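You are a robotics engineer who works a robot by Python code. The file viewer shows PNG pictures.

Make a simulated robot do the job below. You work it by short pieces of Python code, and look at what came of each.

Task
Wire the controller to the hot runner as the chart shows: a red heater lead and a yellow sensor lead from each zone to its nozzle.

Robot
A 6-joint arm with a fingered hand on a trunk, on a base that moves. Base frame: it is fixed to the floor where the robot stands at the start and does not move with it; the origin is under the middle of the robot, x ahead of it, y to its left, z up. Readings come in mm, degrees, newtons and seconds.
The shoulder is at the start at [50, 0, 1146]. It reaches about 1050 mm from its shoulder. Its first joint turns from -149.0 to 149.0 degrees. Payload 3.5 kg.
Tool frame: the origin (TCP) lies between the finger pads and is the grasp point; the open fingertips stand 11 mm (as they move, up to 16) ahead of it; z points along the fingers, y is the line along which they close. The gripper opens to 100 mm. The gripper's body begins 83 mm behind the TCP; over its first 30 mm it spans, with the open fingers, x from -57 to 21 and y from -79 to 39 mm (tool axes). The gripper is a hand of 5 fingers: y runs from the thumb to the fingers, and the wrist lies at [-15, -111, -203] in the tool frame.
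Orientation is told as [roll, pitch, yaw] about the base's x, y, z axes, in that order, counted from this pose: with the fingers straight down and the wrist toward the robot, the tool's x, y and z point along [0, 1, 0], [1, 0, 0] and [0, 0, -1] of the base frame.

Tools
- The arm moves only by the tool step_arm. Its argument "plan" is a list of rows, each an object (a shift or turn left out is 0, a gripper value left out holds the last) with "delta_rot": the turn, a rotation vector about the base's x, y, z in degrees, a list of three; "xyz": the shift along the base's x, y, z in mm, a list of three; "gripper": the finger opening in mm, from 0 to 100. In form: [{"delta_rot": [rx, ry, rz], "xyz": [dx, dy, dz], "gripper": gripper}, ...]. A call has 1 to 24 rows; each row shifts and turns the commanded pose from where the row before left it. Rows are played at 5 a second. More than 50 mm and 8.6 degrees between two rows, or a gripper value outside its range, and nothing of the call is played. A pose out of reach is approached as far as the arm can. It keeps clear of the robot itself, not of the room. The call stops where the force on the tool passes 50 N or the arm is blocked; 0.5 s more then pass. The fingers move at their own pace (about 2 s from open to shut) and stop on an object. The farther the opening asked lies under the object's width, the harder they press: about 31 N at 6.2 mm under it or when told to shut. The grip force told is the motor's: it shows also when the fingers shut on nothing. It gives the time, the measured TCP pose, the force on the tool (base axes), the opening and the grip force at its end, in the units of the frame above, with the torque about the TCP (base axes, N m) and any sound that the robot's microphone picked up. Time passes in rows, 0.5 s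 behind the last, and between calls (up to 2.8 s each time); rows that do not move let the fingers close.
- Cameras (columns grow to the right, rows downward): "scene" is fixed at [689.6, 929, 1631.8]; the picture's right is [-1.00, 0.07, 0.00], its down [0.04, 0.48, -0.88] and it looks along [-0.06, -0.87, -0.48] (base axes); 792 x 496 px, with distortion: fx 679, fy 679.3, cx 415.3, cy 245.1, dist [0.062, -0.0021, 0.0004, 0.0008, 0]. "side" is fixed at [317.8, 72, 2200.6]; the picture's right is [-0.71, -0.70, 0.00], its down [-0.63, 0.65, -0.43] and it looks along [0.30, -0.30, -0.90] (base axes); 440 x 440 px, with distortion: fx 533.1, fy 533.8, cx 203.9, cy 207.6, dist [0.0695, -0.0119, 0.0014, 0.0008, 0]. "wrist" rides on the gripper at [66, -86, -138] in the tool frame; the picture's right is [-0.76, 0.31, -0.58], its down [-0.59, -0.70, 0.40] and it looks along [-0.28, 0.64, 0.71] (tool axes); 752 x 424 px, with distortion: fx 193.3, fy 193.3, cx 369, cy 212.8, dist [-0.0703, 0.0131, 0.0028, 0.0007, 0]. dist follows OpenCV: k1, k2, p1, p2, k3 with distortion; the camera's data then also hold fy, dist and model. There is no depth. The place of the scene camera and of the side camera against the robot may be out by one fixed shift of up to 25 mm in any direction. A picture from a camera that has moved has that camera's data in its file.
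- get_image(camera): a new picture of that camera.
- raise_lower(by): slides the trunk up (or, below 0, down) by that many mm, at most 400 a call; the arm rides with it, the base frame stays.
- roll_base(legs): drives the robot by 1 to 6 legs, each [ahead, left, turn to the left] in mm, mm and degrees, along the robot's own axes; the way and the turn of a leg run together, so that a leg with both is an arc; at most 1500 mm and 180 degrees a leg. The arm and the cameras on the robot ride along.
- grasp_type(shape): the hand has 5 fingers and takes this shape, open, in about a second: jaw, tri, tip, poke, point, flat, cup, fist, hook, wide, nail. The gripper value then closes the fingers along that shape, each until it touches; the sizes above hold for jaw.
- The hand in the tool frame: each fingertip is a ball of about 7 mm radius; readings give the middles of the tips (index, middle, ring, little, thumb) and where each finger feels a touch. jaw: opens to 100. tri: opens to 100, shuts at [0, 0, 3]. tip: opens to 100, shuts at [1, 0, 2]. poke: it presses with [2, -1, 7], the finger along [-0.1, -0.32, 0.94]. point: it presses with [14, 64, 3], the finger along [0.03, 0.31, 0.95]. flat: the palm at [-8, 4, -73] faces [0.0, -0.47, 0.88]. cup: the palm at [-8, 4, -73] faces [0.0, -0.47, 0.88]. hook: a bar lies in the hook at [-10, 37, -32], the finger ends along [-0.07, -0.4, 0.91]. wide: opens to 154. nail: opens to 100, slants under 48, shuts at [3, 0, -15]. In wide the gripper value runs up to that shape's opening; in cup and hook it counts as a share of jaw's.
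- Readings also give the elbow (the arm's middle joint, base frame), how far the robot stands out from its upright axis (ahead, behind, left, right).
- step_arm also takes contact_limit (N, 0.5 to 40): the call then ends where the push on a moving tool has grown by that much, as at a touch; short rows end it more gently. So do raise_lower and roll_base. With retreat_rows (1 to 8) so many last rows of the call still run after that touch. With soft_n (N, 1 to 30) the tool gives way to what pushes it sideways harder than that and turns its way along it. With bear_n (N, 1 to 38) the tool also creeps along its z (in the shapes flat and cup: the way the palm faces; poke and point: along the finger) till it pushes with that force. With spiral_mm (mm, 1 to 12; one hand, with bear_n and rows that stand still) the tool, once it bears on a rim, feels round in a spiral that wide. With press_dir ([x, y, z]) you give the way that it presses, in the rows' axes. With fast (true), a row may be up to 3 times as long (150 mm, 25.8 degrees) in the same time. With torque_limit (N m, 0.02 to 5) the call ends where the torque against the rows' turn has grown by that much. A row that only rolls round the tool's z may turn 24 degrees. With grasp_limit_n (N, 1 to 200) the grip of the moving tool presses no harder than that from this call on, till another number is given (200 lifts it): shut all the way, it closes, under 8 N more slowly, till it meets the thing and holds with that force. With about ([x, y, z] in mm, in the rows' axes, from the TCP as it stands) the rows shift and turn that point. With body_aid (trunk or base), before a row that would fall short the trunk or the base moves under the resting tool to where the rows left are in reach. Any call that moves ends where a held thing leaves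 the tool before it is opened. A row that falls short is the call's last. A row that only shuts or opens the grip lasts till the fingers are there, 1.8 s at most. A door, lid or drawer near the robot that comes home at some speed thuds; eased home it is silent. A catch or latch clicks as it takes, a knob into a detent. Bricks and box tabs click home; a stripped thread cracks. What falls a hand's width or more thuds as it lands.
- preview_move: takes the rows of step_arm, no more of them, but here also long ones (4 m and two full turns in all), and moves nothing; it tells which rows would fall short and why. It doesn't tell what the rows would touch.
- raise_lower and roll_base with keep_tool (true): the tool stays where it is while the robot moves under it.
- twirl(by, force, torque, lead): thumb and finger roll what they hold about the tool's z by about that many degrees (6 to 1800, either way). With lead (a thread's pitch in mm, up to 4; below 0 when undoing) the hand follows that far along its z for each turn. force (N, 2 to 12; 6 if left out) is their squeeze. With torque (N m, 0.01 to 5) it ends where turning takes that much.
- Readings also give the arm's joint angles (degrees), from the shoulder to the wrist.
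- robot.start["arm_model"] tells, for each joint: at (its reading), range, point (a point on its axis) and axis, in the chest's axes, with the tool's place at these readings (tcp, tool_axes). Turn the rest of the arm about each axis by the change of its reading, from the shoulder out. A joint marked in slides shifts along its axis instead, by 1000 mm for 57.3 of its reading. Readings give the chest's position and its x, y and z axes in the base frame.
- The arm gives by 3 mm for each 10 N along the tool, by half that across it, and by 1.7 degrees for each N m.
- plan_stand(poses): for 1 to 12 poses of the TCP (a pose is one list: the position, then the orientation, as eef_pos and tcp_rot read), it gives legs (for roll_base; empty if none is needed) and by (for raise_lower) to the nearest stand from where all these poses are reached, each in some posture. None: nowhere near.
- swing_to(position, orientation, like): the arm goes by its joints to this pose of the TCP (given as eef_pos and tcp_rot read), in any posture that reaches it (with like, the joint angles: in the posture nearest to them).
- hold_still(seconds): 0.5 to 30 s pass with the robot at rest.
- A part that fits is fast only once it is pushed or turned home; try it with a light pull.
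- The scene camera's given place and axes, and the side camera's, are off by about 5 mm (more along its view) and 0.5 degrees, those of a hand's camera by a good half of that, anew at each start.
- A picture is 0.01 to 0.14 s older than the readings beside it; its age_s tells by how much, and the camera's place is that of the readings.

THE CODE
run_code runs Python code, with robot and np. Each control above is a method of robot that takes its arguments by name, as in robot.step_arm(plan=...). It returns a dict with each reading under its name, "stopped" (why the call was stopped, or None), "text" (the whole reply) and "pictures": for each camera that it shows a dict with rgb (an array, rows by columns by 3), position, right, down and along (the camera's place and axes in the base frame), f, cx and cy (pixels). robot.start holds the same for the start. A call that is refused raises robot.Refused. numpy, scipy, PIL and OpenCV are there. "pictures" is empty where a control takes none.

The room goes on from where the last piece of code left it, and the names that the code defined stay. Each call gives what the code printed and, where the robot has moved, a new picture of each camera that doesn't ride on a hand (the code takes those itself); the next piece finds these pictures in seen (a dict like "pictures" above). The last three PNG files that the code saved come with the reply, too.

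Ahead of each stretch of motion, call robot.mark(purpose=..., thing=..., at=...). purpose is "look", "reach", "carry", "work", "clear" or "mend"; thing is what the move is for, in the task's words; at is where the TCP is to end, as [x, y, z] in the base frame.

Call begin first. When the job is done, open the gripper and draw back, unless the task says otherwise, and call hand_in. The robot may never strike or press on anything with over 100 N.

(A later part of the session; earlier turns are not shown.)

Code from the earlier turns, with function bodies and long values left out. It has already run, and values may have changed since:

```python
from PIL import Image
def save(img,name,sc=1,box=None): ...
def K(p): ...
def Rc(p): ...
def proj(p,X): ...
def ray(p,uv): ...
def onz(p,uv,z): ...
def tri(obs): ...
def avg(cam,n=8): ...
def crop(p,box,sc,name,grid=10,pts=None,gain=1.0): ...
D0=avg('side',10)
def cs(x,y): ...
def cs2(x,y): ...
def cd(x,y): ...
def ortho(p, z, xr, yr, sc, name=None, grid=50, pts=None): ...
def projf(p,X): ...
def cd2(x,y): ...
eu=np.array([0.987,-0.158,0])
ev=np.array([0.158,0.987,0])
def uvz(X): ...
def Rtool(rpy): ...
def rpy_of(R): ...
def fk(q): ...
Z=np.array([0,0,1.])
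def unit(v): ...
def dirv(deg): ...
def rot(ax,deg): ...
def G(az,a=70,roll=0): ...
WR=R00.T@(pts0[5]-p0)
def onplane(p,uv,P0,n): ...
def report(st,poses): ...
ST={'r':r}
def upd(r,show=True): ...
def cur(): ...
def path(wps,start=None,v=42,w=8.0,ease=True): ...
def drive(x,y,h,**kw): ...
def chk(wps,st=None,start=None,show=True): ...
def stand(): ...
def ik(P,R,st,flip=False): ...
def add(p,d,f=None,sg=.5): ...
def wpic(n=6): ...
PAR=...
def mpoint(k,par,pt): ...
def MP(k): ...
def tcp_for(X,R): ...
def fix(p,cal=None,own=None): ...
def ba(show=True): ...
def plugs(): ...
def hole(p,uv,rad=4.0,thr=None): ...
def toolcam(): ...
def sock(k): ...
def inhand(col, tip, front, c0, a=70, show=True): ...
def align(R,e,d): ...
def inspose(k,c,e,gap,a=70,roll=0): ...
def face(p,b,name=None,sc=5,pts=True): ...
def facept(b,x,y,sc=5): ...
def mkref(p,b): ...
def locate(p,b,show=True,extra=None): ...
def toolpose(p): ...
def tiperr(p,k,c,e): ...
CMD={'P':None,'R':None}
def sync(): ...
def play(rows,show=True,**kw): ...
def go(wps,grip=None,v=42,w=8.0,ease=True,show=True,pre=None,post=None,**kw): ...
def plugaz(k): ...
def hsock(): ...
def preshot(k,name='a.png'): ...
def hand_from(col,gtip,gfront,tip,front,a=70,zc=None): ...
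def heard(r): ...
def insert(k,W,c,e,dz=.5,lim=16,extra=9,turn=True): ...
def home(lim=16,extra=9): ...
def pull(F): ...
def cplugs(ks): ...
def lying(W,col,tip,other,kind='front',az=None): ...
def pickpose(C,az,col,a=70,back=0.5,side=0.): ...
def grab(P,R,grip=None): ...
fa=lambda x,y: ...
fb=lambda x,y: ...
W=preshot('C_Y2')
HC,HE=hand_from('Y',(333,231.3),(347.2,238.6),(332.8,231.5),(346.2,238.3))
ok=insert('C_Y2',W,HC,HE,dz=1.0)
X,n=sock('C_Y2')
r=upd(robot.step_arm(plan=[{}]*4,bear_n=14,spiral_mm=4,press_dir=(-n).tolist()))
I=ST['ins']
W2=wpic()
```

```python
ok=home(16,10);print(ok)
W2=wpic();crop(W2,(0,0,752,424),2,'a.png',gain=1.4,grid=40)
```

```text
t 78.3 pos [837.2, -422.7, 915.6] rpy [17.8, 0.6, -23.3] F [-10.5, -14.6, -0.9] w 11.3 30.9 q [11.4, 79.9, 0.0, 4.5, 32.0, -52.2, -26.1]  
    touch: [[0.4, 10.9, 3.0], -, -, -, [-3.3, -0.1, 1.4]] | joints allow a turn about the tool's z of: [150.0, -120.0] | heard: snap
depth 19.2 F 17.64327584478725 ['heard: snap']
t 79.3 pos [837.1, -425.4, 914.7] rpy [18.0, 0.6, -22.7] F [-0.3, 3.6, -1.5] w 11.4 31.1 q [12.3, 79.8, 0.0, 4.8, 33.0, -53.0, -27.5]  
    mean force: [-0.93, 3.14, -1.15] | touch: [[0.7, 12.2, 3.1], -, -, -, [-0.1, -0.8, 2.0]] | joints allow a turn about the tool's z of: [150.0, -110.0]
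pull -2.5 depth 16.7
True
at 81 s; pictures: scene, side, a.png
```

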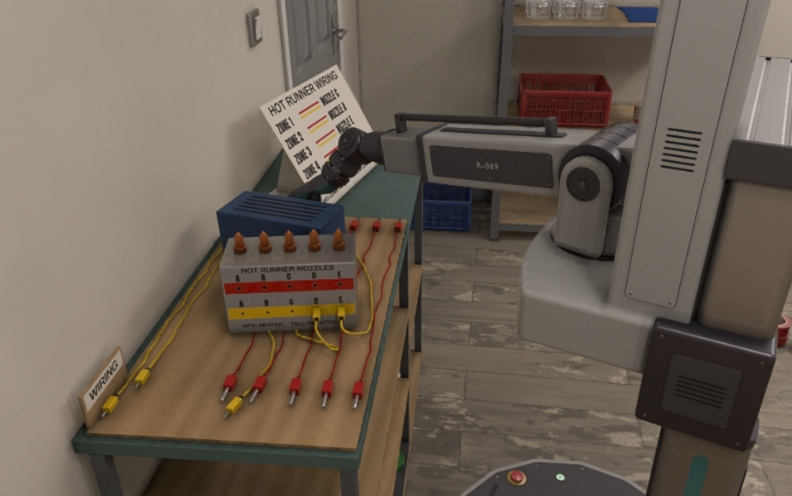

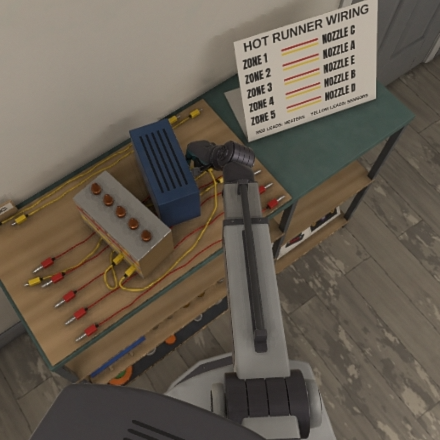

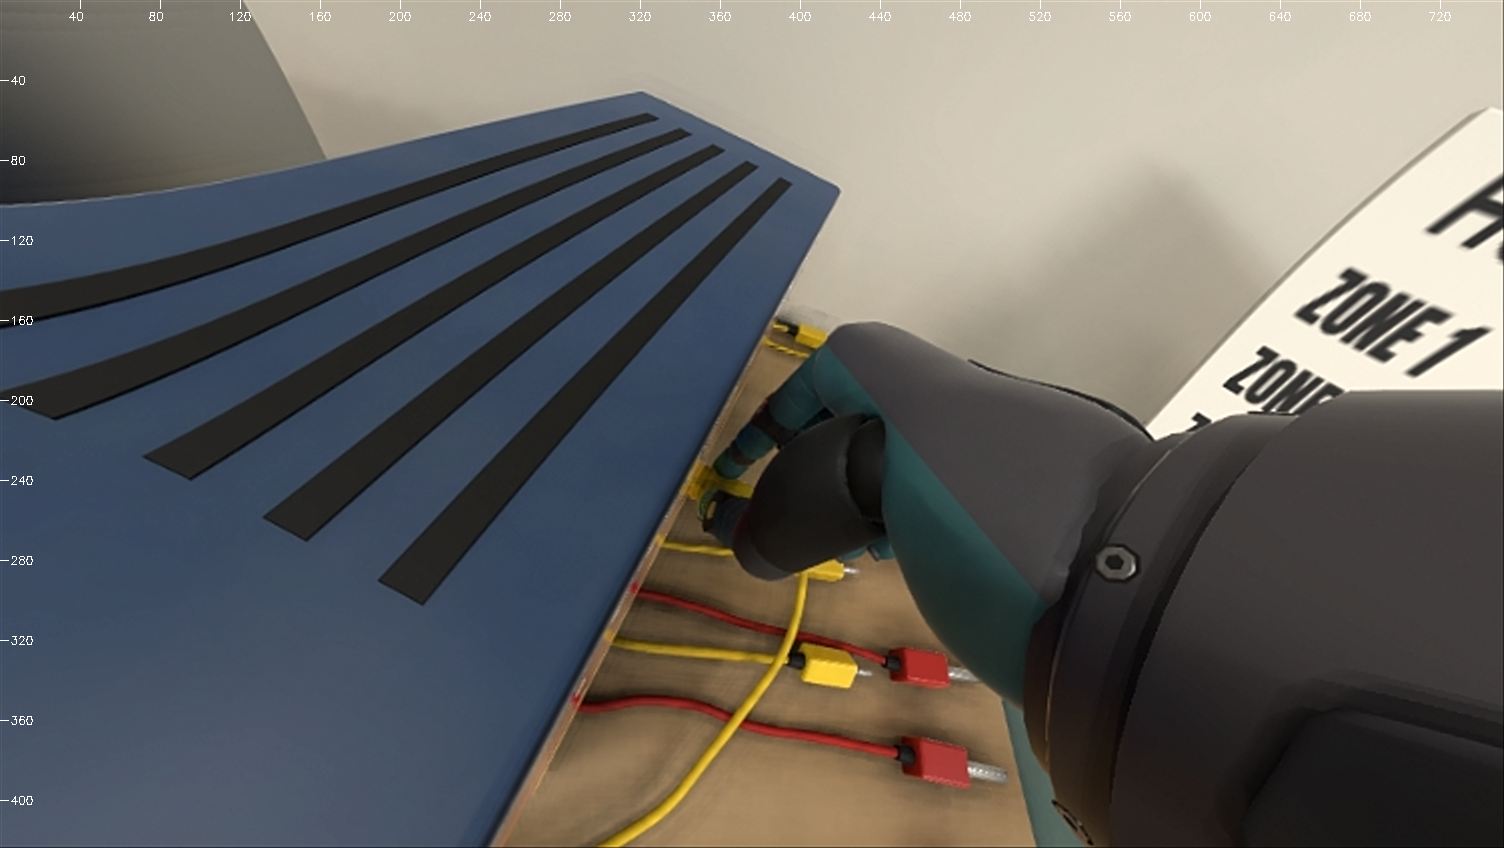

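```python
def ring(s,r,rs=8,n=12):
    c=np.array([-15,-111.2+.6*s,-203+.8*s]);e1=np.array([1,0,0.]);e2=np.array([0,.8,-.6])
    return [(c+(r-rs)*(np.cos(a)*e1+np.sin(a)*e2),rs,'wrist') for a in np.arange(n)*2*np.pi/n]
HAND=[((13,28,-66),11,'kn'),((-7,28,-70),11,'kn'),((-27,26,-70),11,'kn'),((-47,22,-72),11,'kn'),((6,-5,-92),17,'palm'),((-41,-5,-92),17,'palm'),((-18,-5,-92),18,'palm'),
 ((0,-35,-112),20,'heel'),((-34,-35,-112),20,'heel'),((6,-35,-80),17,'thumb'),((4,-35,-60),15,'thumb'),((3,-34,-42),12,'thumb'),((1,-30,-15),10,'thumb'),
 ((7,30,-30),9,'pip'),((-8,30,-28),9,'pip'),((-26,28,-32),9,'pip'),((-44,24,-42),9,'pip'),((-9,-11,-32),7.5,'curl'),((-23,-17,-41),7.5,'curl'),((-33,-17,-49),7.5,'curl'),
 ((69,-93,-146),19,'cam'),((40,-90,-152),10,'cam'),((-15,-111,-203),48,'j6')]+ring(95,35)+ring(78,36)+ring(60,38)+ring(40,38)
HP=np.array([h[0] for h in HAND],float);HRAD=np.array([h[1] for h in HAND]);HN=[h[2] for h in HAND]
def boxd(X,c,A,h): return (lambda q:np.linalg.norm(np.maximum(q,0),axis=1)+np.minimum(q.max(1),0))(np.abs((X-c)@A)-h)
PLUGGED=['H_Y4','H_Y3','C_Y2']
WALLU=1120
def obst():
    o={}
    for b in 'HC':
        n=dirv(PAR[b+'a']);A=np.c_[np.cross(Z,n),n,Z];f=np.array([PAR[b+'x'],PAR[b+'y'],0])
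        o[b]=(f-n*54.3+Z*934,A,np.array([119,54.3,75]))
        if b=='H': o['noz']=(f-n*54.3+Z*1030,A,np.array([103,13,28]))
        for k in PLUGGED:
            if k[0]==b: o[k]=(MP(k)+n*20,A,np.array([9,20,9]))
    c=np.array([[807,-640,856],[938,-702,1122],[633,-1020,856]],float);e1=unit(c[2]-c[0]);e2=c[1]-c[0];e2=unit(e2-e1*(e2@e1))
    o['chart']=(c[0]+e1*209+e2*152,np.c_[e1,e2,np.cross(e1,e2)],np.array([209,152,3]))
    Auv=np.c_[unit(eu),unit(ev),Z]
    o['wall']=(eu*(WALLU+100)+Z*1000,Auv,np.array([100,3000,1000]));o['sign']=(eu*1103+ev*208+Z*897,Auv,np.array([3,64,40]))
    o['board']=(eu*892+ev*-320+Z*840,Auv,np.array([222,610,20]))
    return o
def clear(P,R,st=None):
    st=st or stand();X=P+HP@R.T;rad=HRAD;names=list(HN)
    sh=np.array([st[0],st[1],st[3]])+rot(Z,st[2])@np.array([51.3,-2.2,0]);w=P+R@WR;d=unit(sh-w)
    ss=np.arange(50,480,40);X=np.vstack([X,w+ss[:,None]*d]);rad=np.r_[rad,np.where(ss<120,42,np.where(ss<260,52,62))];names+=['boom']*len(ss)
    out={}
    for k,(c,A,h) in obst().items():
        dd=boxd(X,c,A,h)-rad;i=dd.argmin();out[k]=(dd[i],names[i])
    return out
def cshow(P,R,lim=30): print({k:(round(v[0]),v[1]) for k,v in clear(P,R).items() if v[0]<lim})
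def cchk(wps,start=None,lim=25):
    start=start or (CMD['P'],CMD['R']);ok=chk(wps,start=start);rows,P,R=path(wps,start);best={}
    for i,(p,r_) in enumerate(zip(P,R)):
        for k,v in clear(p,r_).items():
            if v[0]<lim and (k not in best or v[0]<best[k][0]): best[k]=(round(v[0]),v[1],i)
    print('clearance',best);return ok
cshow(*cur())
for a in (70,76,80,85,90):
    print(a);cshow(*pickpose(MP('cY4c'),-101,'Y',a));cshow(*pickpose(MP('cY3c'),-97,'Y',a))
print(ik(*pickpose(MP('cY4c'),-101,'Y',80),stand()))
```

```text
{'C': (5, 'pip'), 'C_Y2': (17, 'pip')}
70
{'C': (-17, 'wrist'), 'C_Y2': (17, 'curl'), 'board': (18, 'thumb')}
{'C': (-26, 'wrist'), 'C_Y2': (-5, 'curl'), 'board': (18, 'thumb')}
76
{'C': (-4, 'wrist'), 'C_Y2': (18, 'curl'), 'board': (18, 'thumb')}
{'C': (-16, 'wrist'), 'C_Y2': (-4, 'curl'), 'board': (18, 'thumb')}
80
{'C': (6, 'wrist'), 'C_Y2': (18, 'curl'), 'board': (18, 'thumb')}
{'C': (-7, 'wrist'), 'C_Y2': (-3, 'curl'), 'board': (18, 'thumb')}
85
{'C': (18, 'wrist'), 'C_Y2': (20, 'curl'), 'board': (18, 'thumb')}
{'C': (1, 'wrist'), 'C_Y2': (0, 'curl'), 'board': (18, 'thumb')}
90
{'C_Y2': (23, 'curl'), 'board': (18, 'thumb')}
{'C': (13, 'wrist'), 'C_Y2': (4, 'curl'), 'board': (18, 'thumb')}
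[   2.3   79.3  715.5  -22.  -110.8  159.7]
at 81 s; pictures: none, as the robot has not moved
```

```python
X,n=sock('C_Y2');P=CMD['P'].copy()
Pg,Rg=pickpose(MP('cY4c'),-101,'Y',82)
w1=[(P+n*7+Z*22,None),(P+n*45+Z*35,G(55))]
w2=[((790,-520,945),G(-20,76)),(Pg+Z*35,Rg)]
if cchk(w1+w2):
    robot.mark(purpose='clear',thing='yellow sensor plug in zone 3',at=w1[-1][0].tolist())
    play([{'gripper':26}])
    go(w1)
    robot.mark(purpose='reach',thing='yellow sensor lead from nozzle D, controller end',at=Pg.tolist())
    go(w2)
    W=wpic();crop(W,(270,170,470,340),7,'a.png',gain=1.4,pts=proj(fix(W),[MP('cY4'+e) for e in 'tcb']))
    S=avg('scene',4);S['cam']='scene';SPRE=S
    crop(S,(200,260,420,440),6,'b.png',gain=1.3,pts=proj(fix(S),hsock()))
```

```text
rows 23 ok min [   0.8   79.8  528.2  -38.3 -113.9  -27.5] max [ 15.5  83.7 712.2  32.8 -43.4 157.4]
clearance {'C': (10, 'pip', 0), 'C_Y2': (18, 'pip', 0)}
t 83.5 pos [837.2, -425.6, 914.6] rpy [18.1, 0.6, -22.8] F [-0.1, -0.9, -0.1] w 26.4 0.1 q [12.2, 79.8, 0.0, 4.7, 33.0, -52.9, -27.5]  
    mean force: [0.17, 0.24, 0.01] | joints allow a turn about the tool's z of: [150.0, -110.0]
t 84.8 pos [816.7, -472.3, 950.1] rpy [20.4, -0.1, -34.7] F [-0.7, -1.2, 0.2] w 26.3 0.1 q [16.0, 82.9, 0.0, 4.1, 30.3, -51.5, -17.1]  
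    joints allow a turn about the tool's z of: [140.0, -120.0]
t 89.4 pos [773.8, -489.3, 907.9] rpy [8.2, 0.2, 169.2] F [0.1, 0.0, -1.2] w 26.3 0.1 q [2.8, 82.2, 0.0, 13.4, -21.2, -113.6, 157.4]  
    joints allow a turn about the tool's z of: [10.0, -320.0]
at 89 s; pictures: scene, side, a.png, b.png
```

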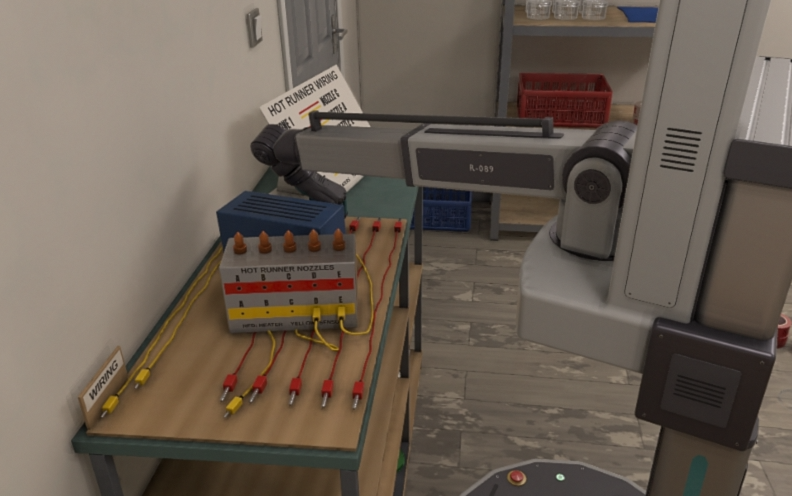

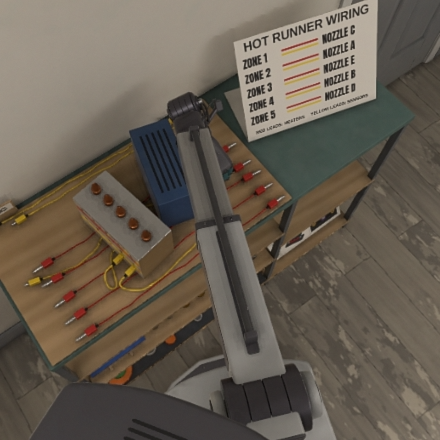

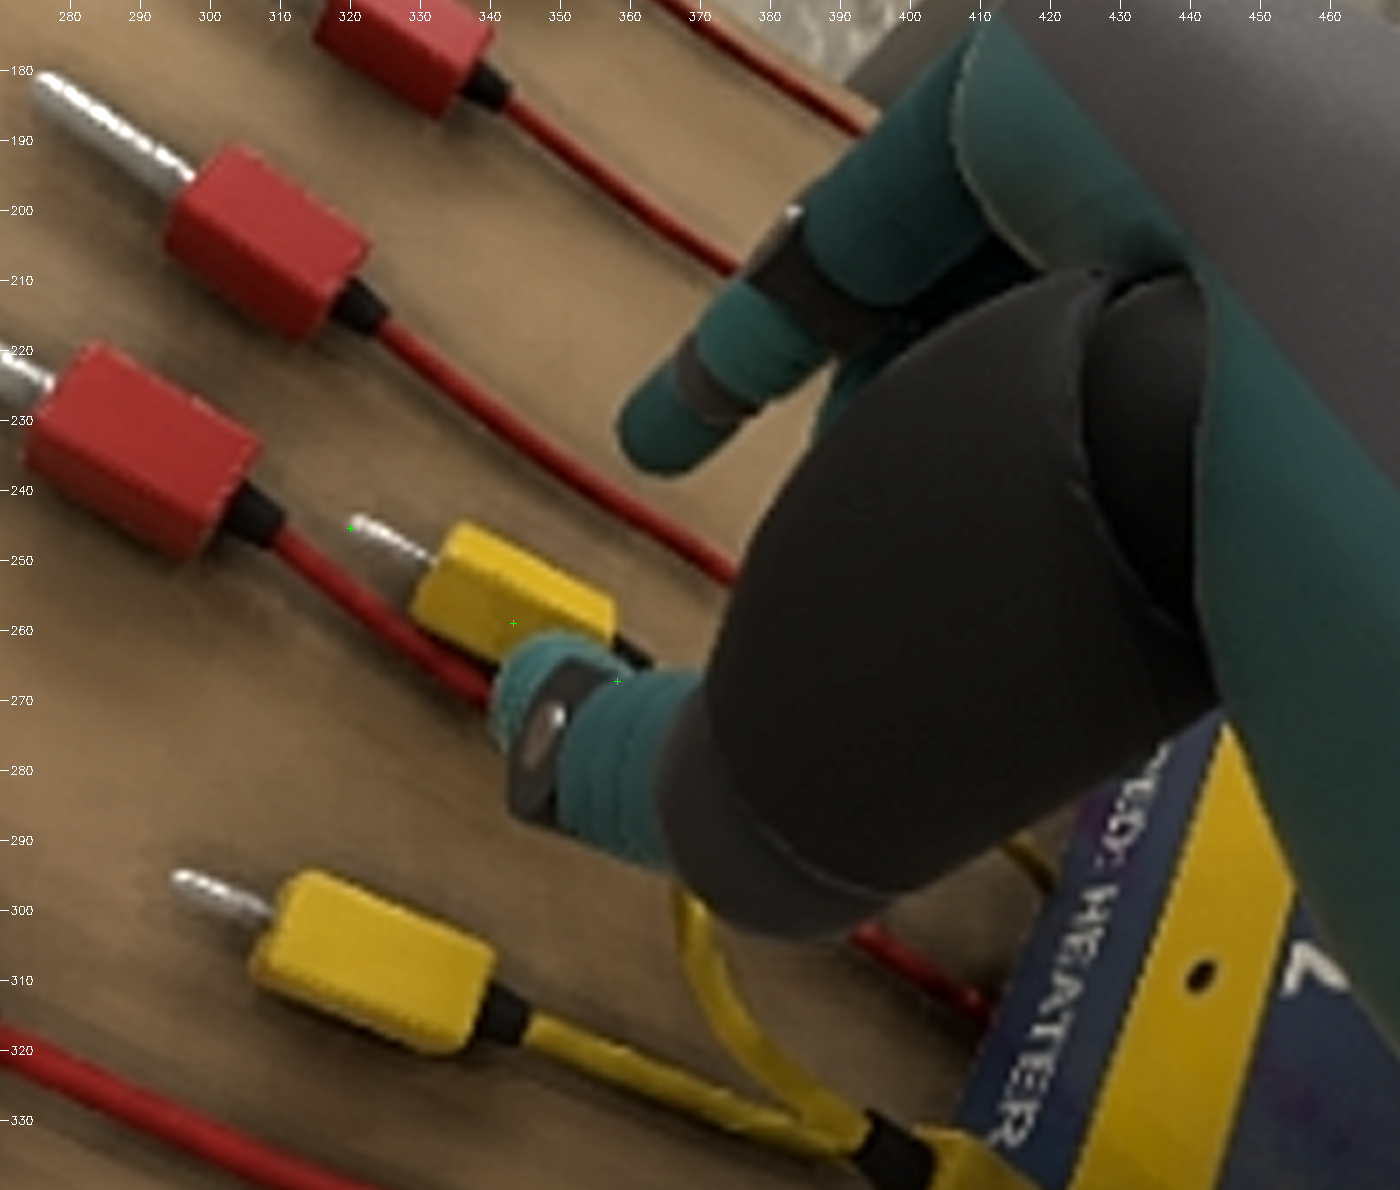

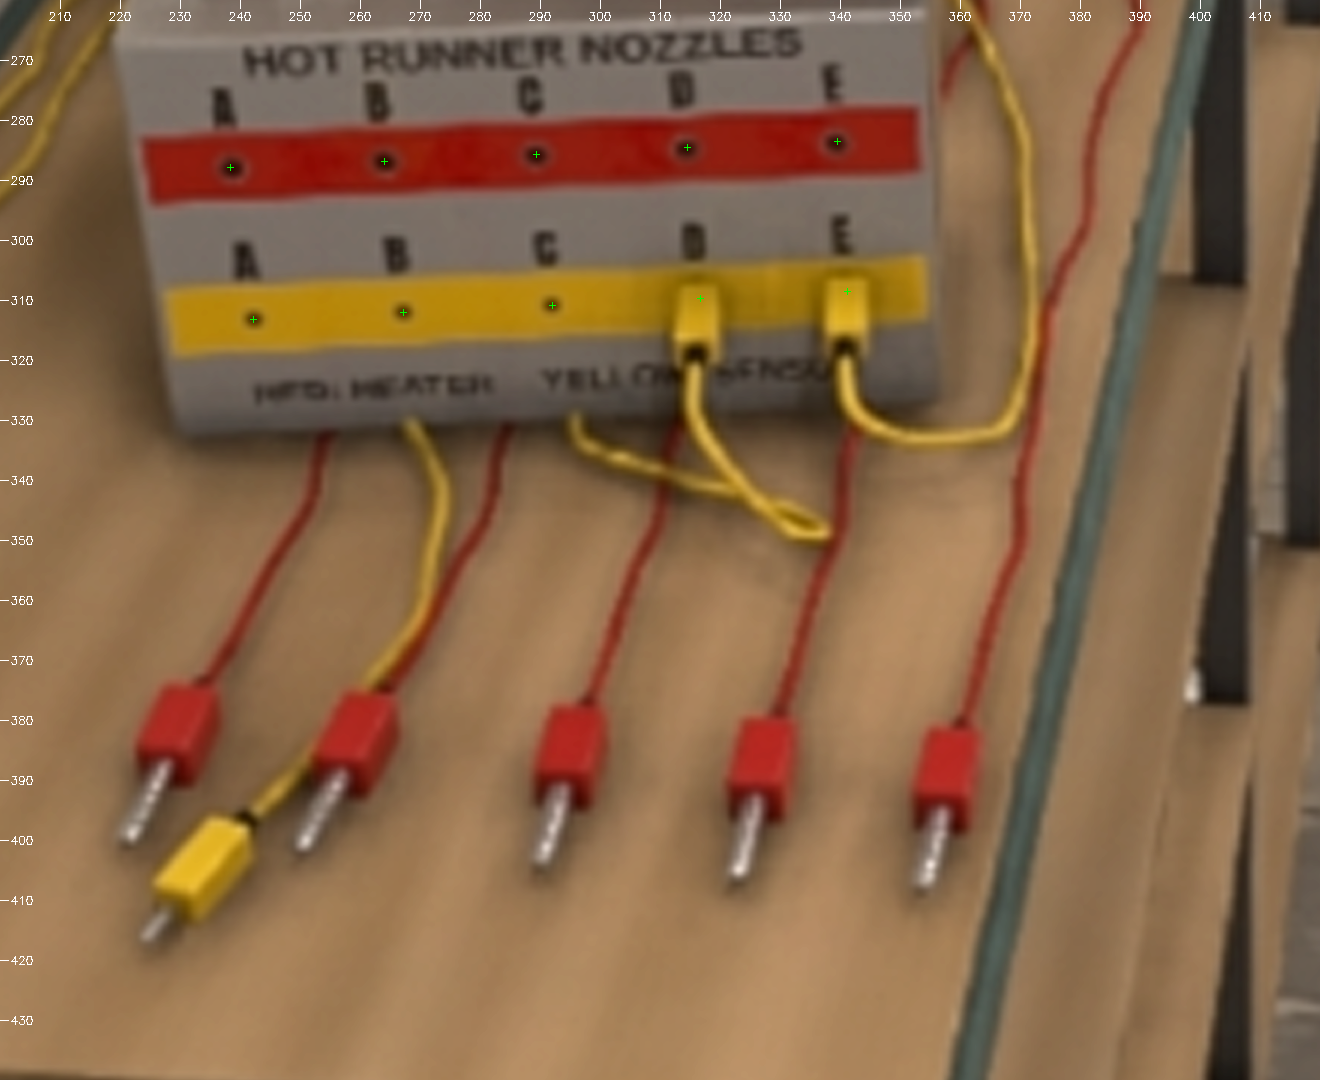

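```python
def grab(P,R,grip=None):
    go([(P,R)],v=14,show=False,grip=grip)
    r=play([{'gripper':0}])
    if r['grasp_force']<22: r=play([{}])
    W=wpic(4);ST['gp']=W;ST['gcmd']=CMD['P'].copy();return W
q=fix(W);A,B=onz(q,[(320,244),(360,262.8)],869.2);print(A,B,np.linalg.norm(A-B))
C=B+unit(A-B)*18.4;az=np.degrees(np.arctan2(*(A-B)[1::-1]));print(C,az)
Pg,Rg=pickpose(C,-102,'Y',82);Pg[2]=875
Wg=grab(Pg,Rg)
d=dirv(-100)
robot.mark(purpose='carry',thing='yellow sensor lead, plug for zone 5',at=[925,-467,913])
r=play([{'xyz':(Z*4).tolist()},{'xyz':(Z*4+d*2).tolist()}]+[{'xyz':(d*2.5).tolist()}]*8,contact_limit=8)
print(r['moment'],r['fingertips'])
W=wpic();Image.fromarray(np.hstack([crop(q,(290,190,430,330),5,None,gain=1.5) for q in (Wg,W)])).save('a.png')
S=avg('scene',4);S['cam']='scene'
crop(S,(200,260,420,440),6,'b.png',gain=1.3,pts=proj(fix(S),hsock()))
```

```text
[ 766.4 -519.9  869.2] [ 771.3 -473.1  869.2] 47.05677895785643
[ 769.4 -491.4  869.2] -95.95939025641646
t 92.2 pos [769.7, -488.6, 876.1] rpy [8.3, 0.2, 168.3] F [1.3, -0.2, 5.6] w 5.2 28.1 q [3.0, 79.7, 0.0, 13.6, -20.5, -111.3, 159.1]  
    mean force: [0.39, -0.21, 1.89] | touch: [[-1.1, 7.6, 5.5], -, -, -, [0.4, -5.2, 4.7]] | joints allow a turn about the tool's z of: [10.0, -320.0]
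t 95.3 pos [767.0, -502.5, 883.9] rpy [8.1, 0.2, 168.3] F [0.6, -0.2, -0.3] w 0.1 30.8 q [4.1, 80.3, 0.0, 13.8, -21.0, -111.7, 157.7] STOP: stopped in row 9: the force on the tool changed by as much as was asked; the commanded pose now lies on the row's line, as far along as the tool got
    joints allow a turn about the tool's z of: [10.0, -320.0] | stopped in row 9: the force on the tool changed by as much as was asked; the commanded pose now lies on the row's line, as far along as the tool got
[-0.02, 0.01, 0.04] [[6.2, -17.6, -9.7], [-9.1, -14.9, -48.5], [-23.2, -19.9, -54.9], [-32.2, -16.7, -62.7], [-3.9, 6.5, -4.8]]
at 96 s; pictures: scene, side, a.png, b.png
```

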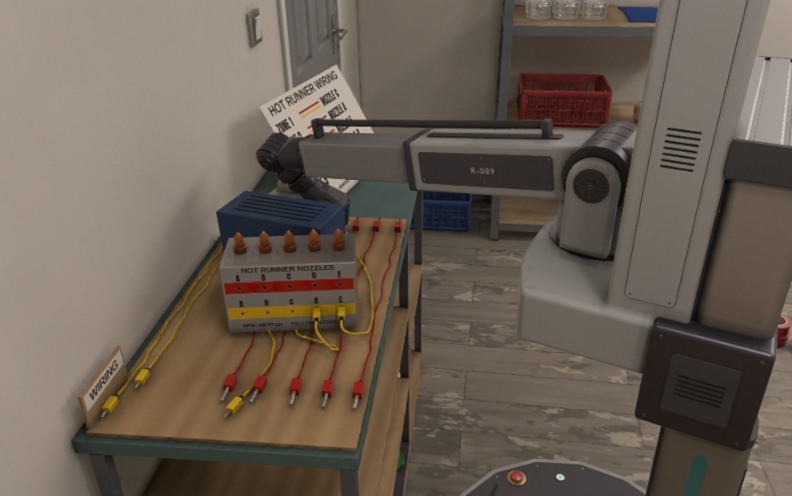

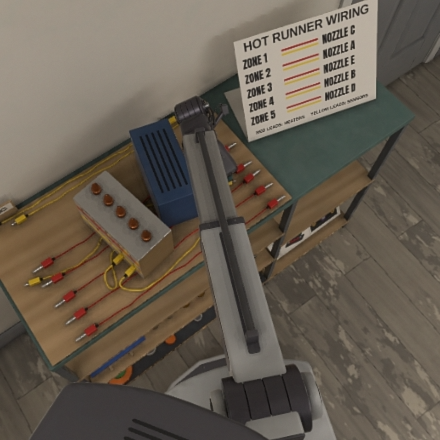

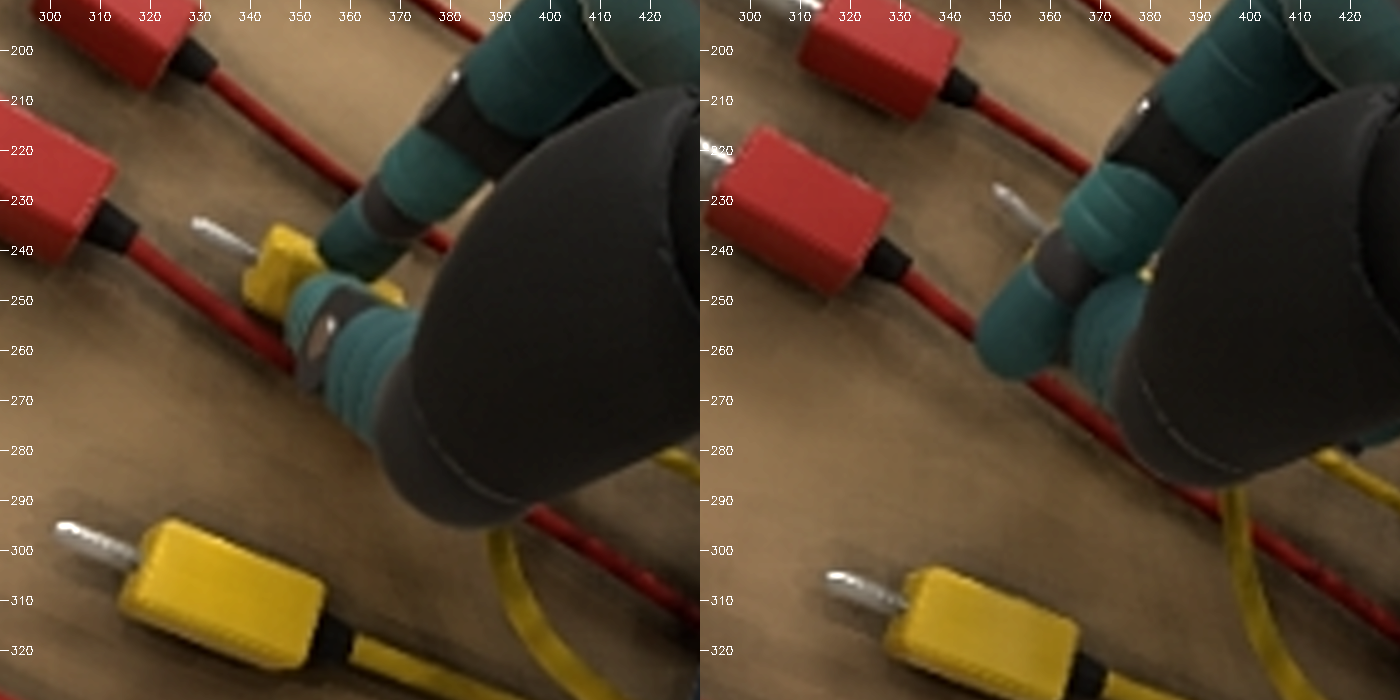

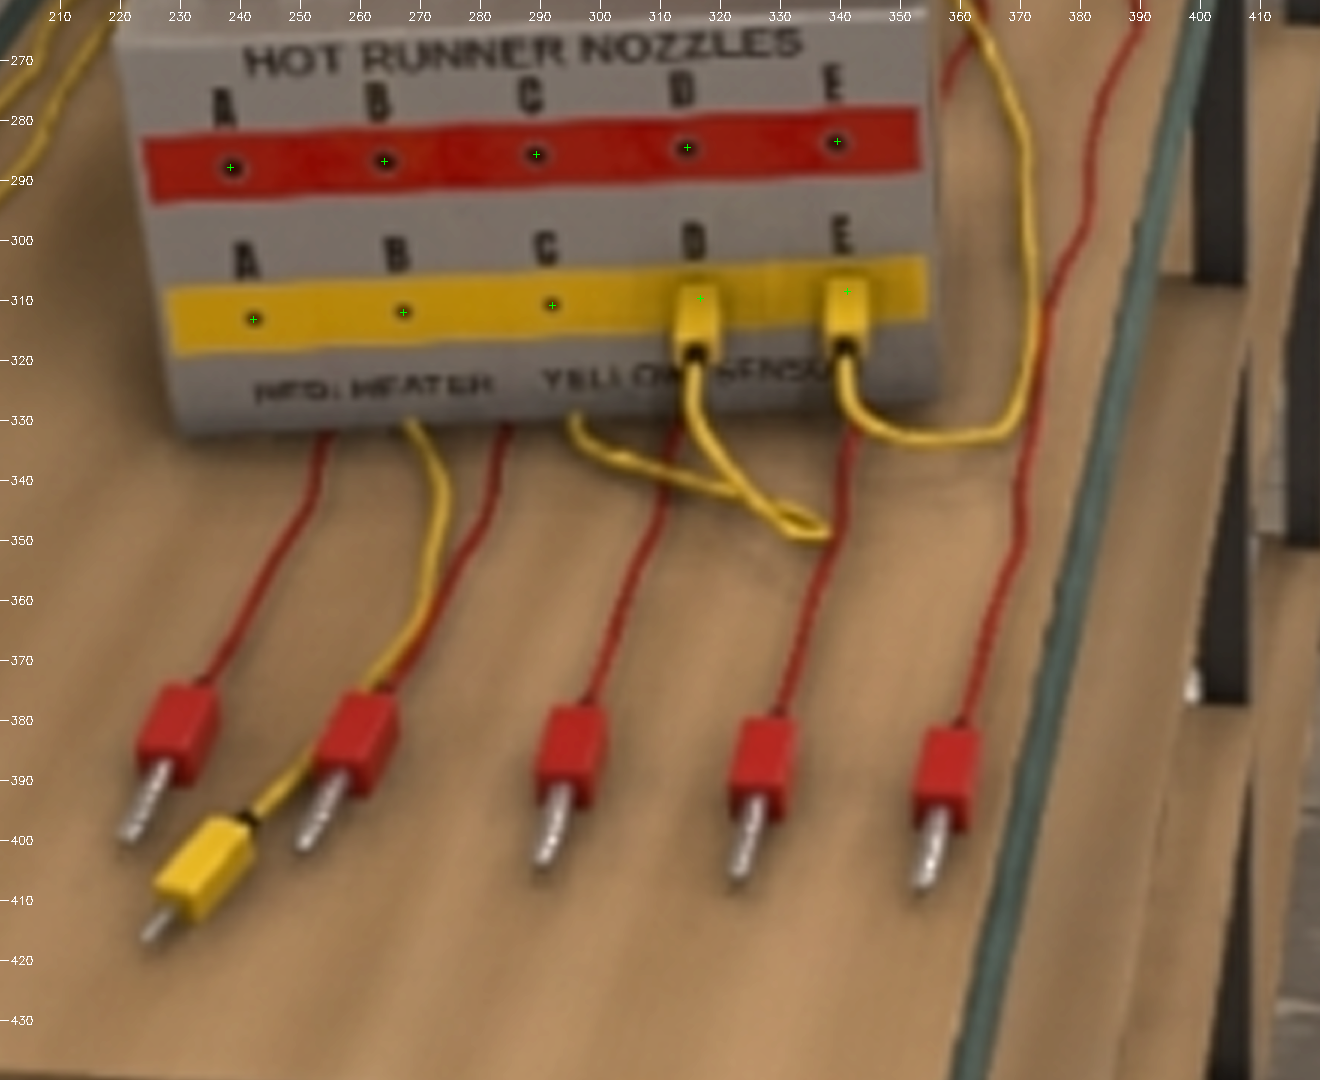

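```python
robot.mark(purpose='mend',thing='yellow sensor lead from nozzle D, controller end',at=[770,-489,873])
play([{'xyz':[1,5,10],'gripper':27},{'xyz':[2,7,8]},{'gripper':27},{}])
print(ST['r']['fingertips'])
W=wpic();crop(W,(270,170,470,340),7,'a.png',gain=1.4,pts=proj(fix(W),[MP('cY4'+e) for e in 'tcb']))
D1=avg('side',6);D1['cam']='side'
Image.fromarray(np.hstack([crop(q,(110,100,240,260),5,None,gain=1.5) for q in (D0,D1)])).save('b.png')
```

```text
t 96.9 pos [770.4, -489.4, 900.6] rpy [8.2, 0.2, 168.3] F [-0.1, -0.1, -0.2] w 30.5 0.0 q [3.1, 81.6, 0.0, 13.4, -20.7, -113.2, 158.2]  
    mean force: [-0.2, 0.43, 0.08] | joints allow a turn about the tool's z of: [10.0, -320.0]
[[0.6, 20.8, 3.3], [-8.9, -11.7, -31.5], [-22.1, -16.4, -41.8], [-33.0, -15.5, -49.1], [-0.2, -20.9, 2.2]]
at 97 s; pictures: scene, side, a.png, b.png
```

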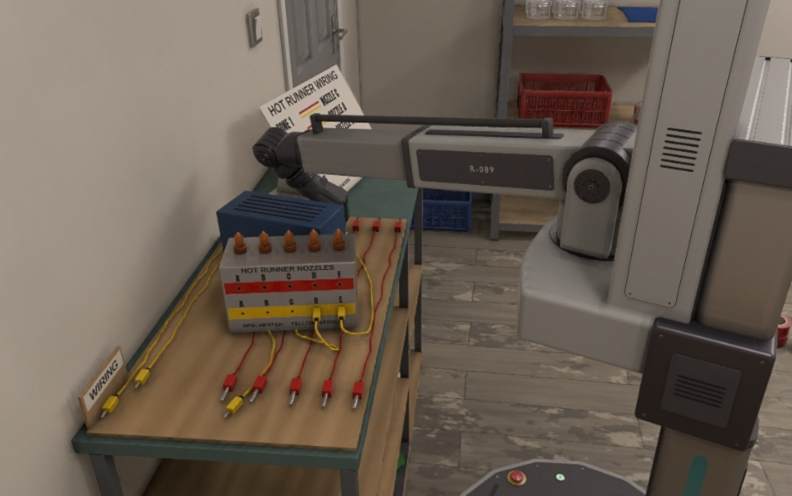

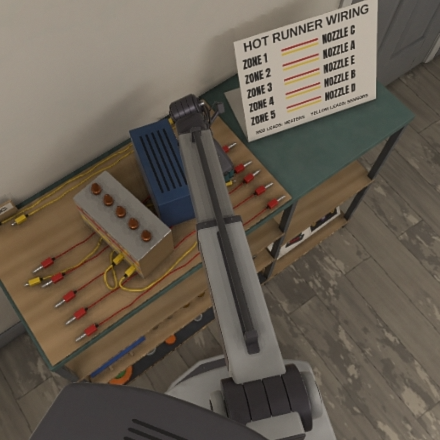

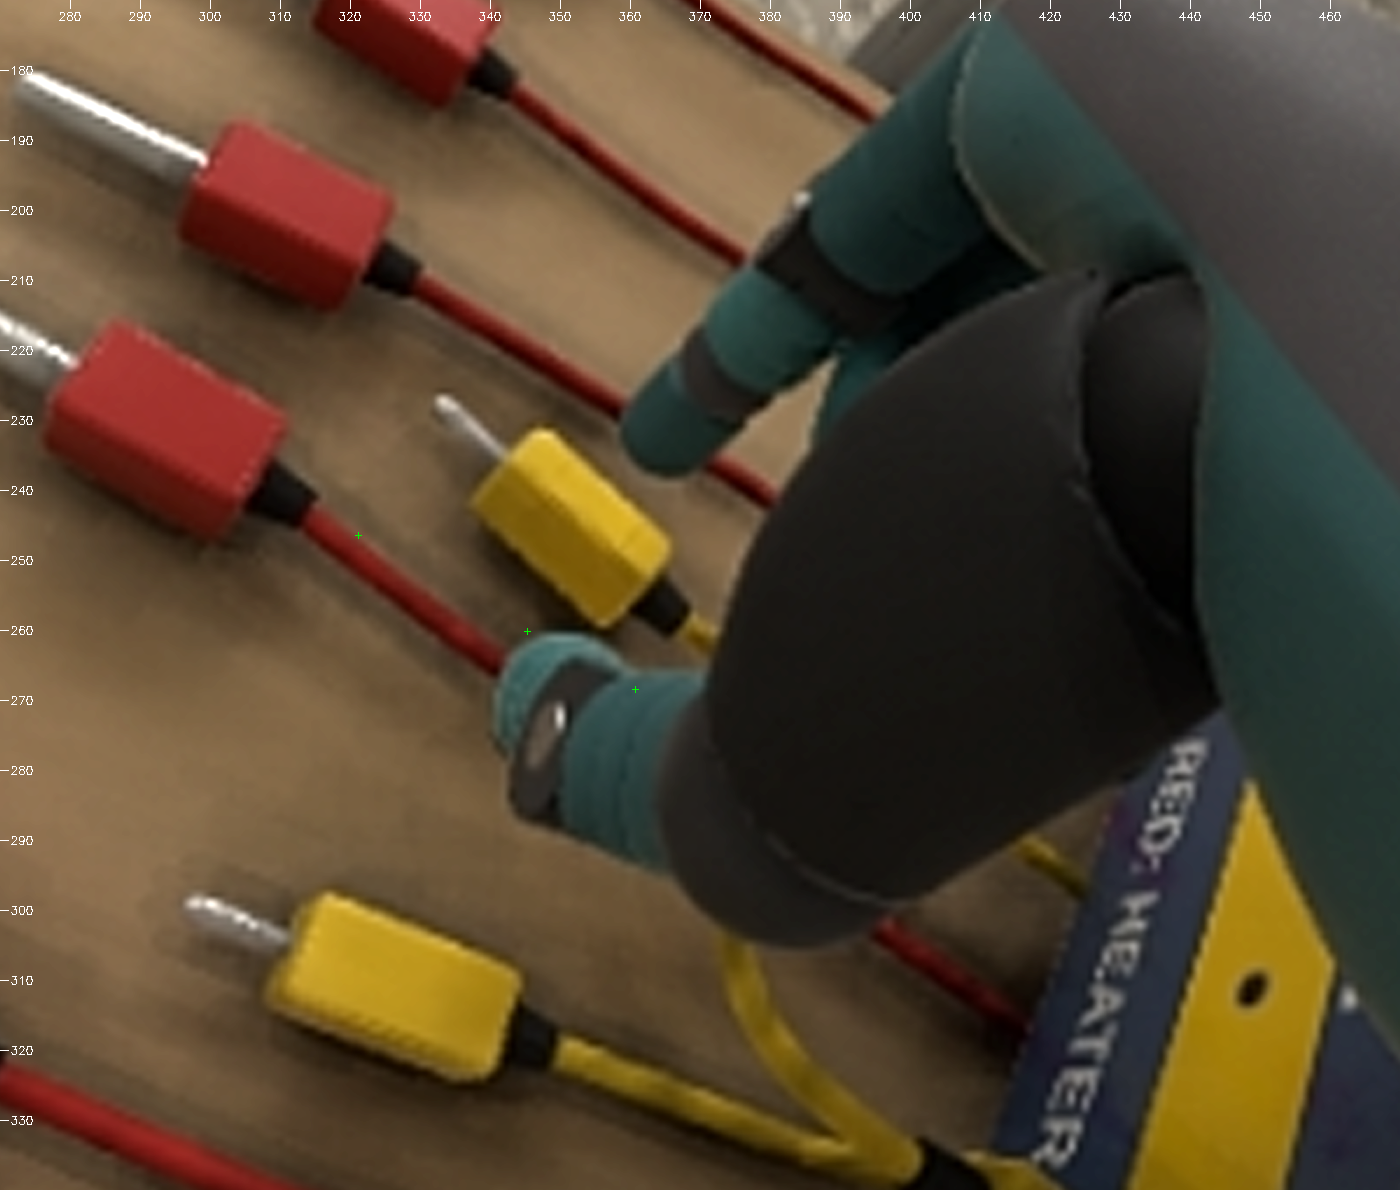

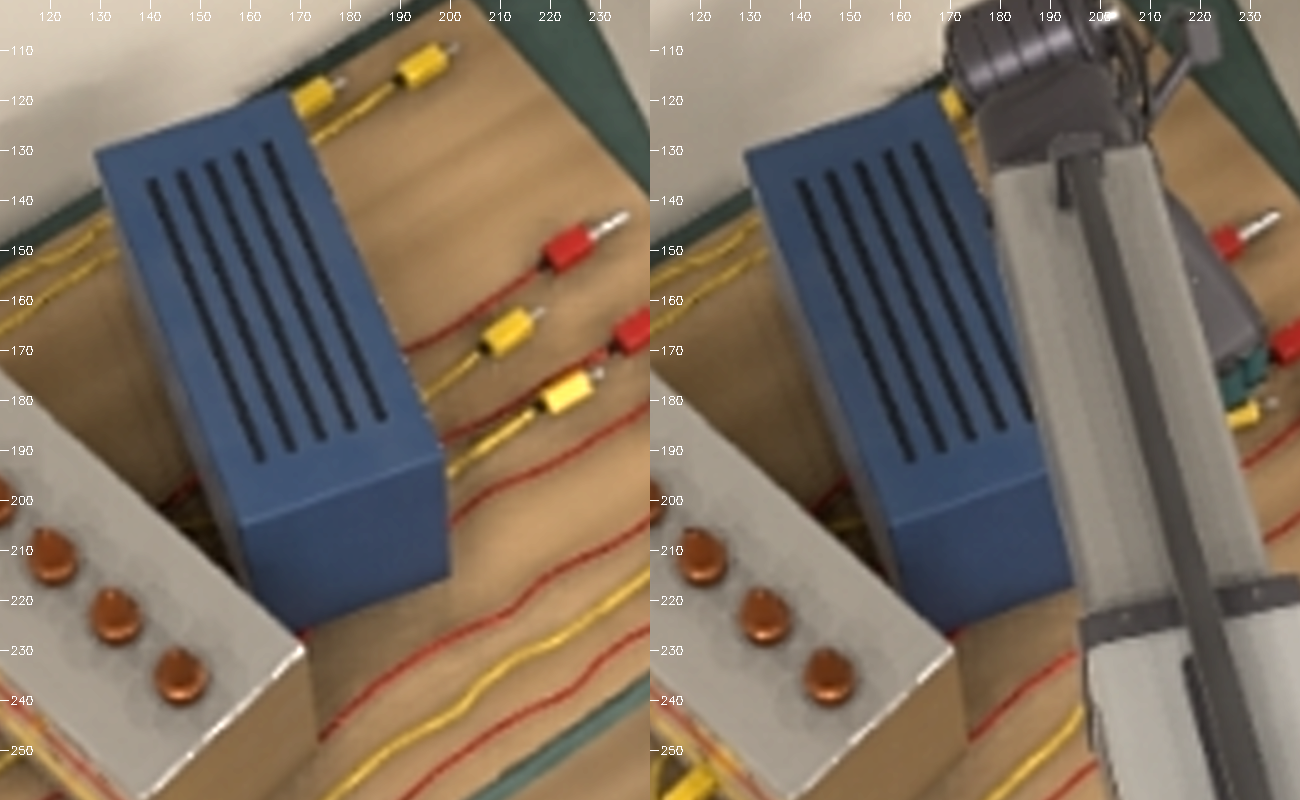

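```python
q=fix(W);A,B,Cc=onz(q,[(332.3,226.7),(364.5,256.7),(351.6,245.3)],869.2);print(A,B,Cc,np.linalg.norm(A-B))
az=np.degrees(np.arctan2(*(A-B)[1::-1]));print(az)
Pg,Rg=pickpose(Cc,az+2,'Y',80);Pg[2]=872.0
cchk([(Pg+Z*20,Rg),(Pg,Rg)])
robot.mark(purpose='reach',thing='yellow sensor lead from nozzle D, controller end',at=Pg.tolist())
go([(Pg+Z*22,Rg)],v=14,show=False,grip=25)
Wg=grab(Pg,Rg)
print(ST['r']['fingertips'])
crop(Wg,(290,190,430,330),8,'a.png',gain=1.5)
```

```text
[ 742.8 -514.2  869.2] [ 763.2 -472.1  869.2] [ 755.7 -488.9  869.2] 46.704280412830926
-115.85495139605466
rows 4 BAD min [   2.9   79.3  711.1  -20.7 -115.3  158.3] max [   4.4   81.7  719.3  -15.9 -113.4  170.4]
clearance {'C': (23, 'heel', 0), 'board': (17, 'thumb', 4)}
rows 2 BAD min [   2.9   81.   712.2  -20.7 -115.9  158.3] max [   4.4   81.7  715.5  -16.1 -113.4  169.9]
Traceback (most recent call last):
  File "code50", line 7, in <module>
    go([(Pg+Z*22,Rg)],v=14,show=False,grip=25)
    ~~^^^^^^^^^^^^^^^^^^^^^^^^^^^^^^^^^^^^^^^^
  File "code30", line 17, in go
    assert chk(wps,start=(CMD['P'],CMD['R']),show=False)
           ~~~^^^^^^^^^^^^^^^^^^^^^^^^^^^^^^^^^^^^^^^^^^
AssertionError
at 97 s; pictures: none, as the robot has not moved
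```

```python
for az_,a_,ro in((-110,76,0),(-110,76,3),(-110,76,-3),(-111,74,3)):
    Pg,Rg=pickpose(Cc,az_,'Y',a_);Rg=G(az_,a_,ro);Pg[2]=872;print(az_,a_,ro,ik(Pg,Rg,stand()),ik(Pg+Z*15,Rg,stand()));cshow(Pg,Rg)
```

```text
-110 76 0 [   2.8   78.8  711.9  -20.6 -112.5  169.4] [   2.8   80.   709.2  -20.7 -113.6  168.9]
{'C': (8, 'wrist'), 'C_Y2': (28, 'curl'), 'board': (17, 'thumb')}
-110 76 3 [   3.    79.1  701.1  -19.7 -109.9  170. ] [   3.    80.3  698.4  -19.8 -111.1  169.6]
{'C': (9, 'wrist'), 'board': (18, 'thumb')}
-110 76 -3 [   2.6   78.5  722.6  -21.5 -115.1  168.7] [   2.6   79.7  719.8  -21.7 -116.2  168.2]
{'C': (7, 'wrist'), 'C_Y2': (27, 'curl'), 'board': (15, 'thumb')}
-111 74 3 [   2.6   78.9  701.7  -20.6 -110.   172.1] [   2.6   80.2  699.   -20.8 -111.1  171.7]
{'C': (5, 'wrist'), 'C_Y2': (29, 'curl'), 'board': (18, 'thumb')}
at 97 s; pictures: none, as the robot has not moved
```

```python
Pg,Rg=pickpose(Cc,-109,'Y',78);Rg=G(-109,78,2);Pg[2]=872
go([(Pg+Z*20,Rg)],v=14,show=False,grip=25)
Wg=grab(Pg,Rg)
print(ST['r']['fingertips'])
crop(Wg,(290,190,430,330),8,'a.png',gain=1.5)
```

```text
t 102.9 pos [758.8, -486.3, 872.3] rpy [11.8, 2.1, 160.7] F [3.7, -1.3, 3.4] w 6.3 30.5 q [3.6, 79.3, 0.0, 13.0, -18.9, -110.8, 167.8]  
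    mean force: [1.46, -0.27, 3.73] | touch: [[2.1, 0.0, 0.7], -, -, -, [-0.3, -12.2, 3.0]] | joints allow a turn about the tool's z of: [0.0, -330.0]
[[2.3, 4.6, 1.7], [-8.7, -12.1, -33.8], [-24.4, -17.7, -42.3], [-33.0, -16.2, -49.9], [0.4, -17.7, 2.8]]
at 103 s; pictures: scene, side, a.png
```

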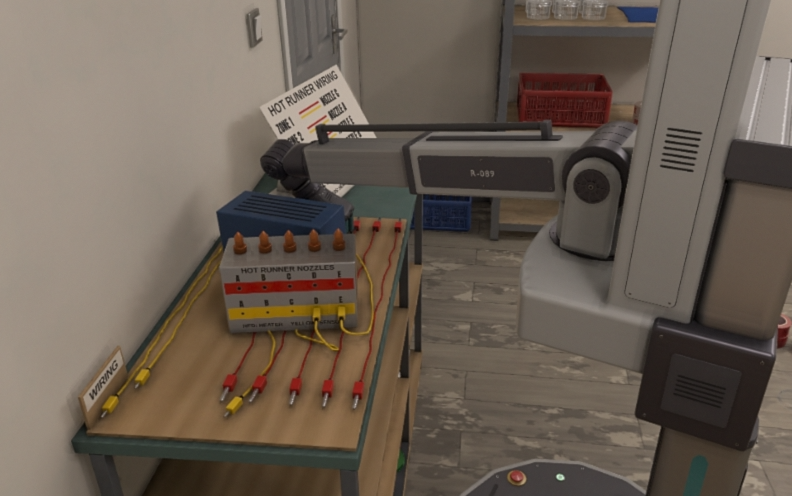

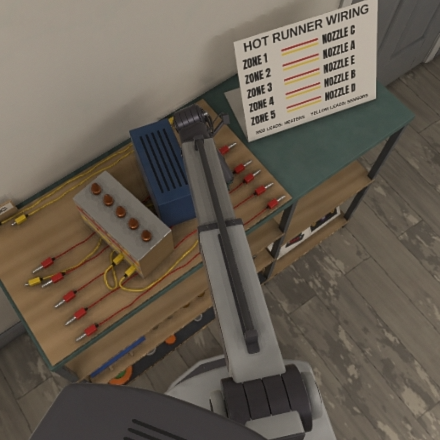

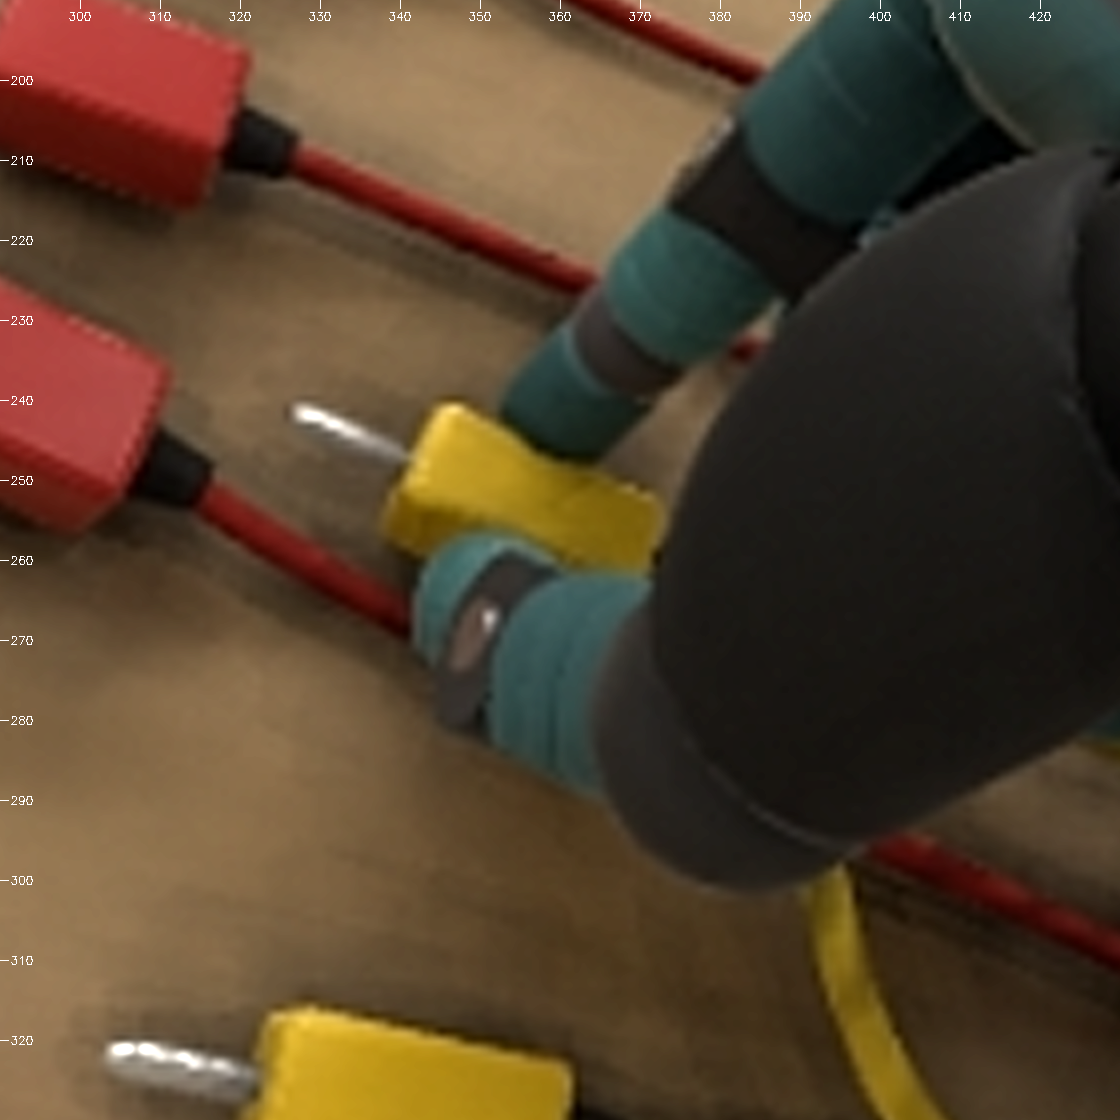

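```python
d=dirv(-104)
robot.mark(purpose='carry',thing='yellow sensor lead, plug for zone 5',at=[925,-467,913])
r=play([{'xyz':(Z*4).tolist()}]+[{'xyz':(d*2).tolist()}]*11,contact_limit=12)
print(r['moment'],r['fingertips'])
W=wpic();Image.fromarray(np.hstack([crop(q,(290,190,430,330),5,None,gain=1.5) for q in (Wg,W)])).save('a.png')
S=avg('scene',4);S['cam']='scene'
crop(S,(200,180,420,400),6,'b.png',gain=1.3,pts=proj(fix(S),hsock()))
```

```text
t 104.6 pos [755.9, -492.1, 875.5] rpy [11.9, 2.0, 160.7] F [-1.1, 0.3, 0.1] w 0.0 31.1 q [4.0, 79.5, 0.0, 13.0, -19.2, -111.1, 167.2] STOP: stopped in row 6: the held thing left the tool; the commanded pose is now the measured one
    joints allow a turn about the tool's z of: [0.0, -330.0] | stopped in row 6: the held thing left the tool; the commanded pose is now the measured one
[-0.02, -0.01, 0.03] [[6.8, -20.7, -12.9], [-8.1, -12.8, -47.1], [-23.9, -19.5, -54.3], [-32.2, -16.9, -63.1], [-3.2, 7.3, -6.0]]
at 105 s; pictures: scene, side, a.png, b.png
```

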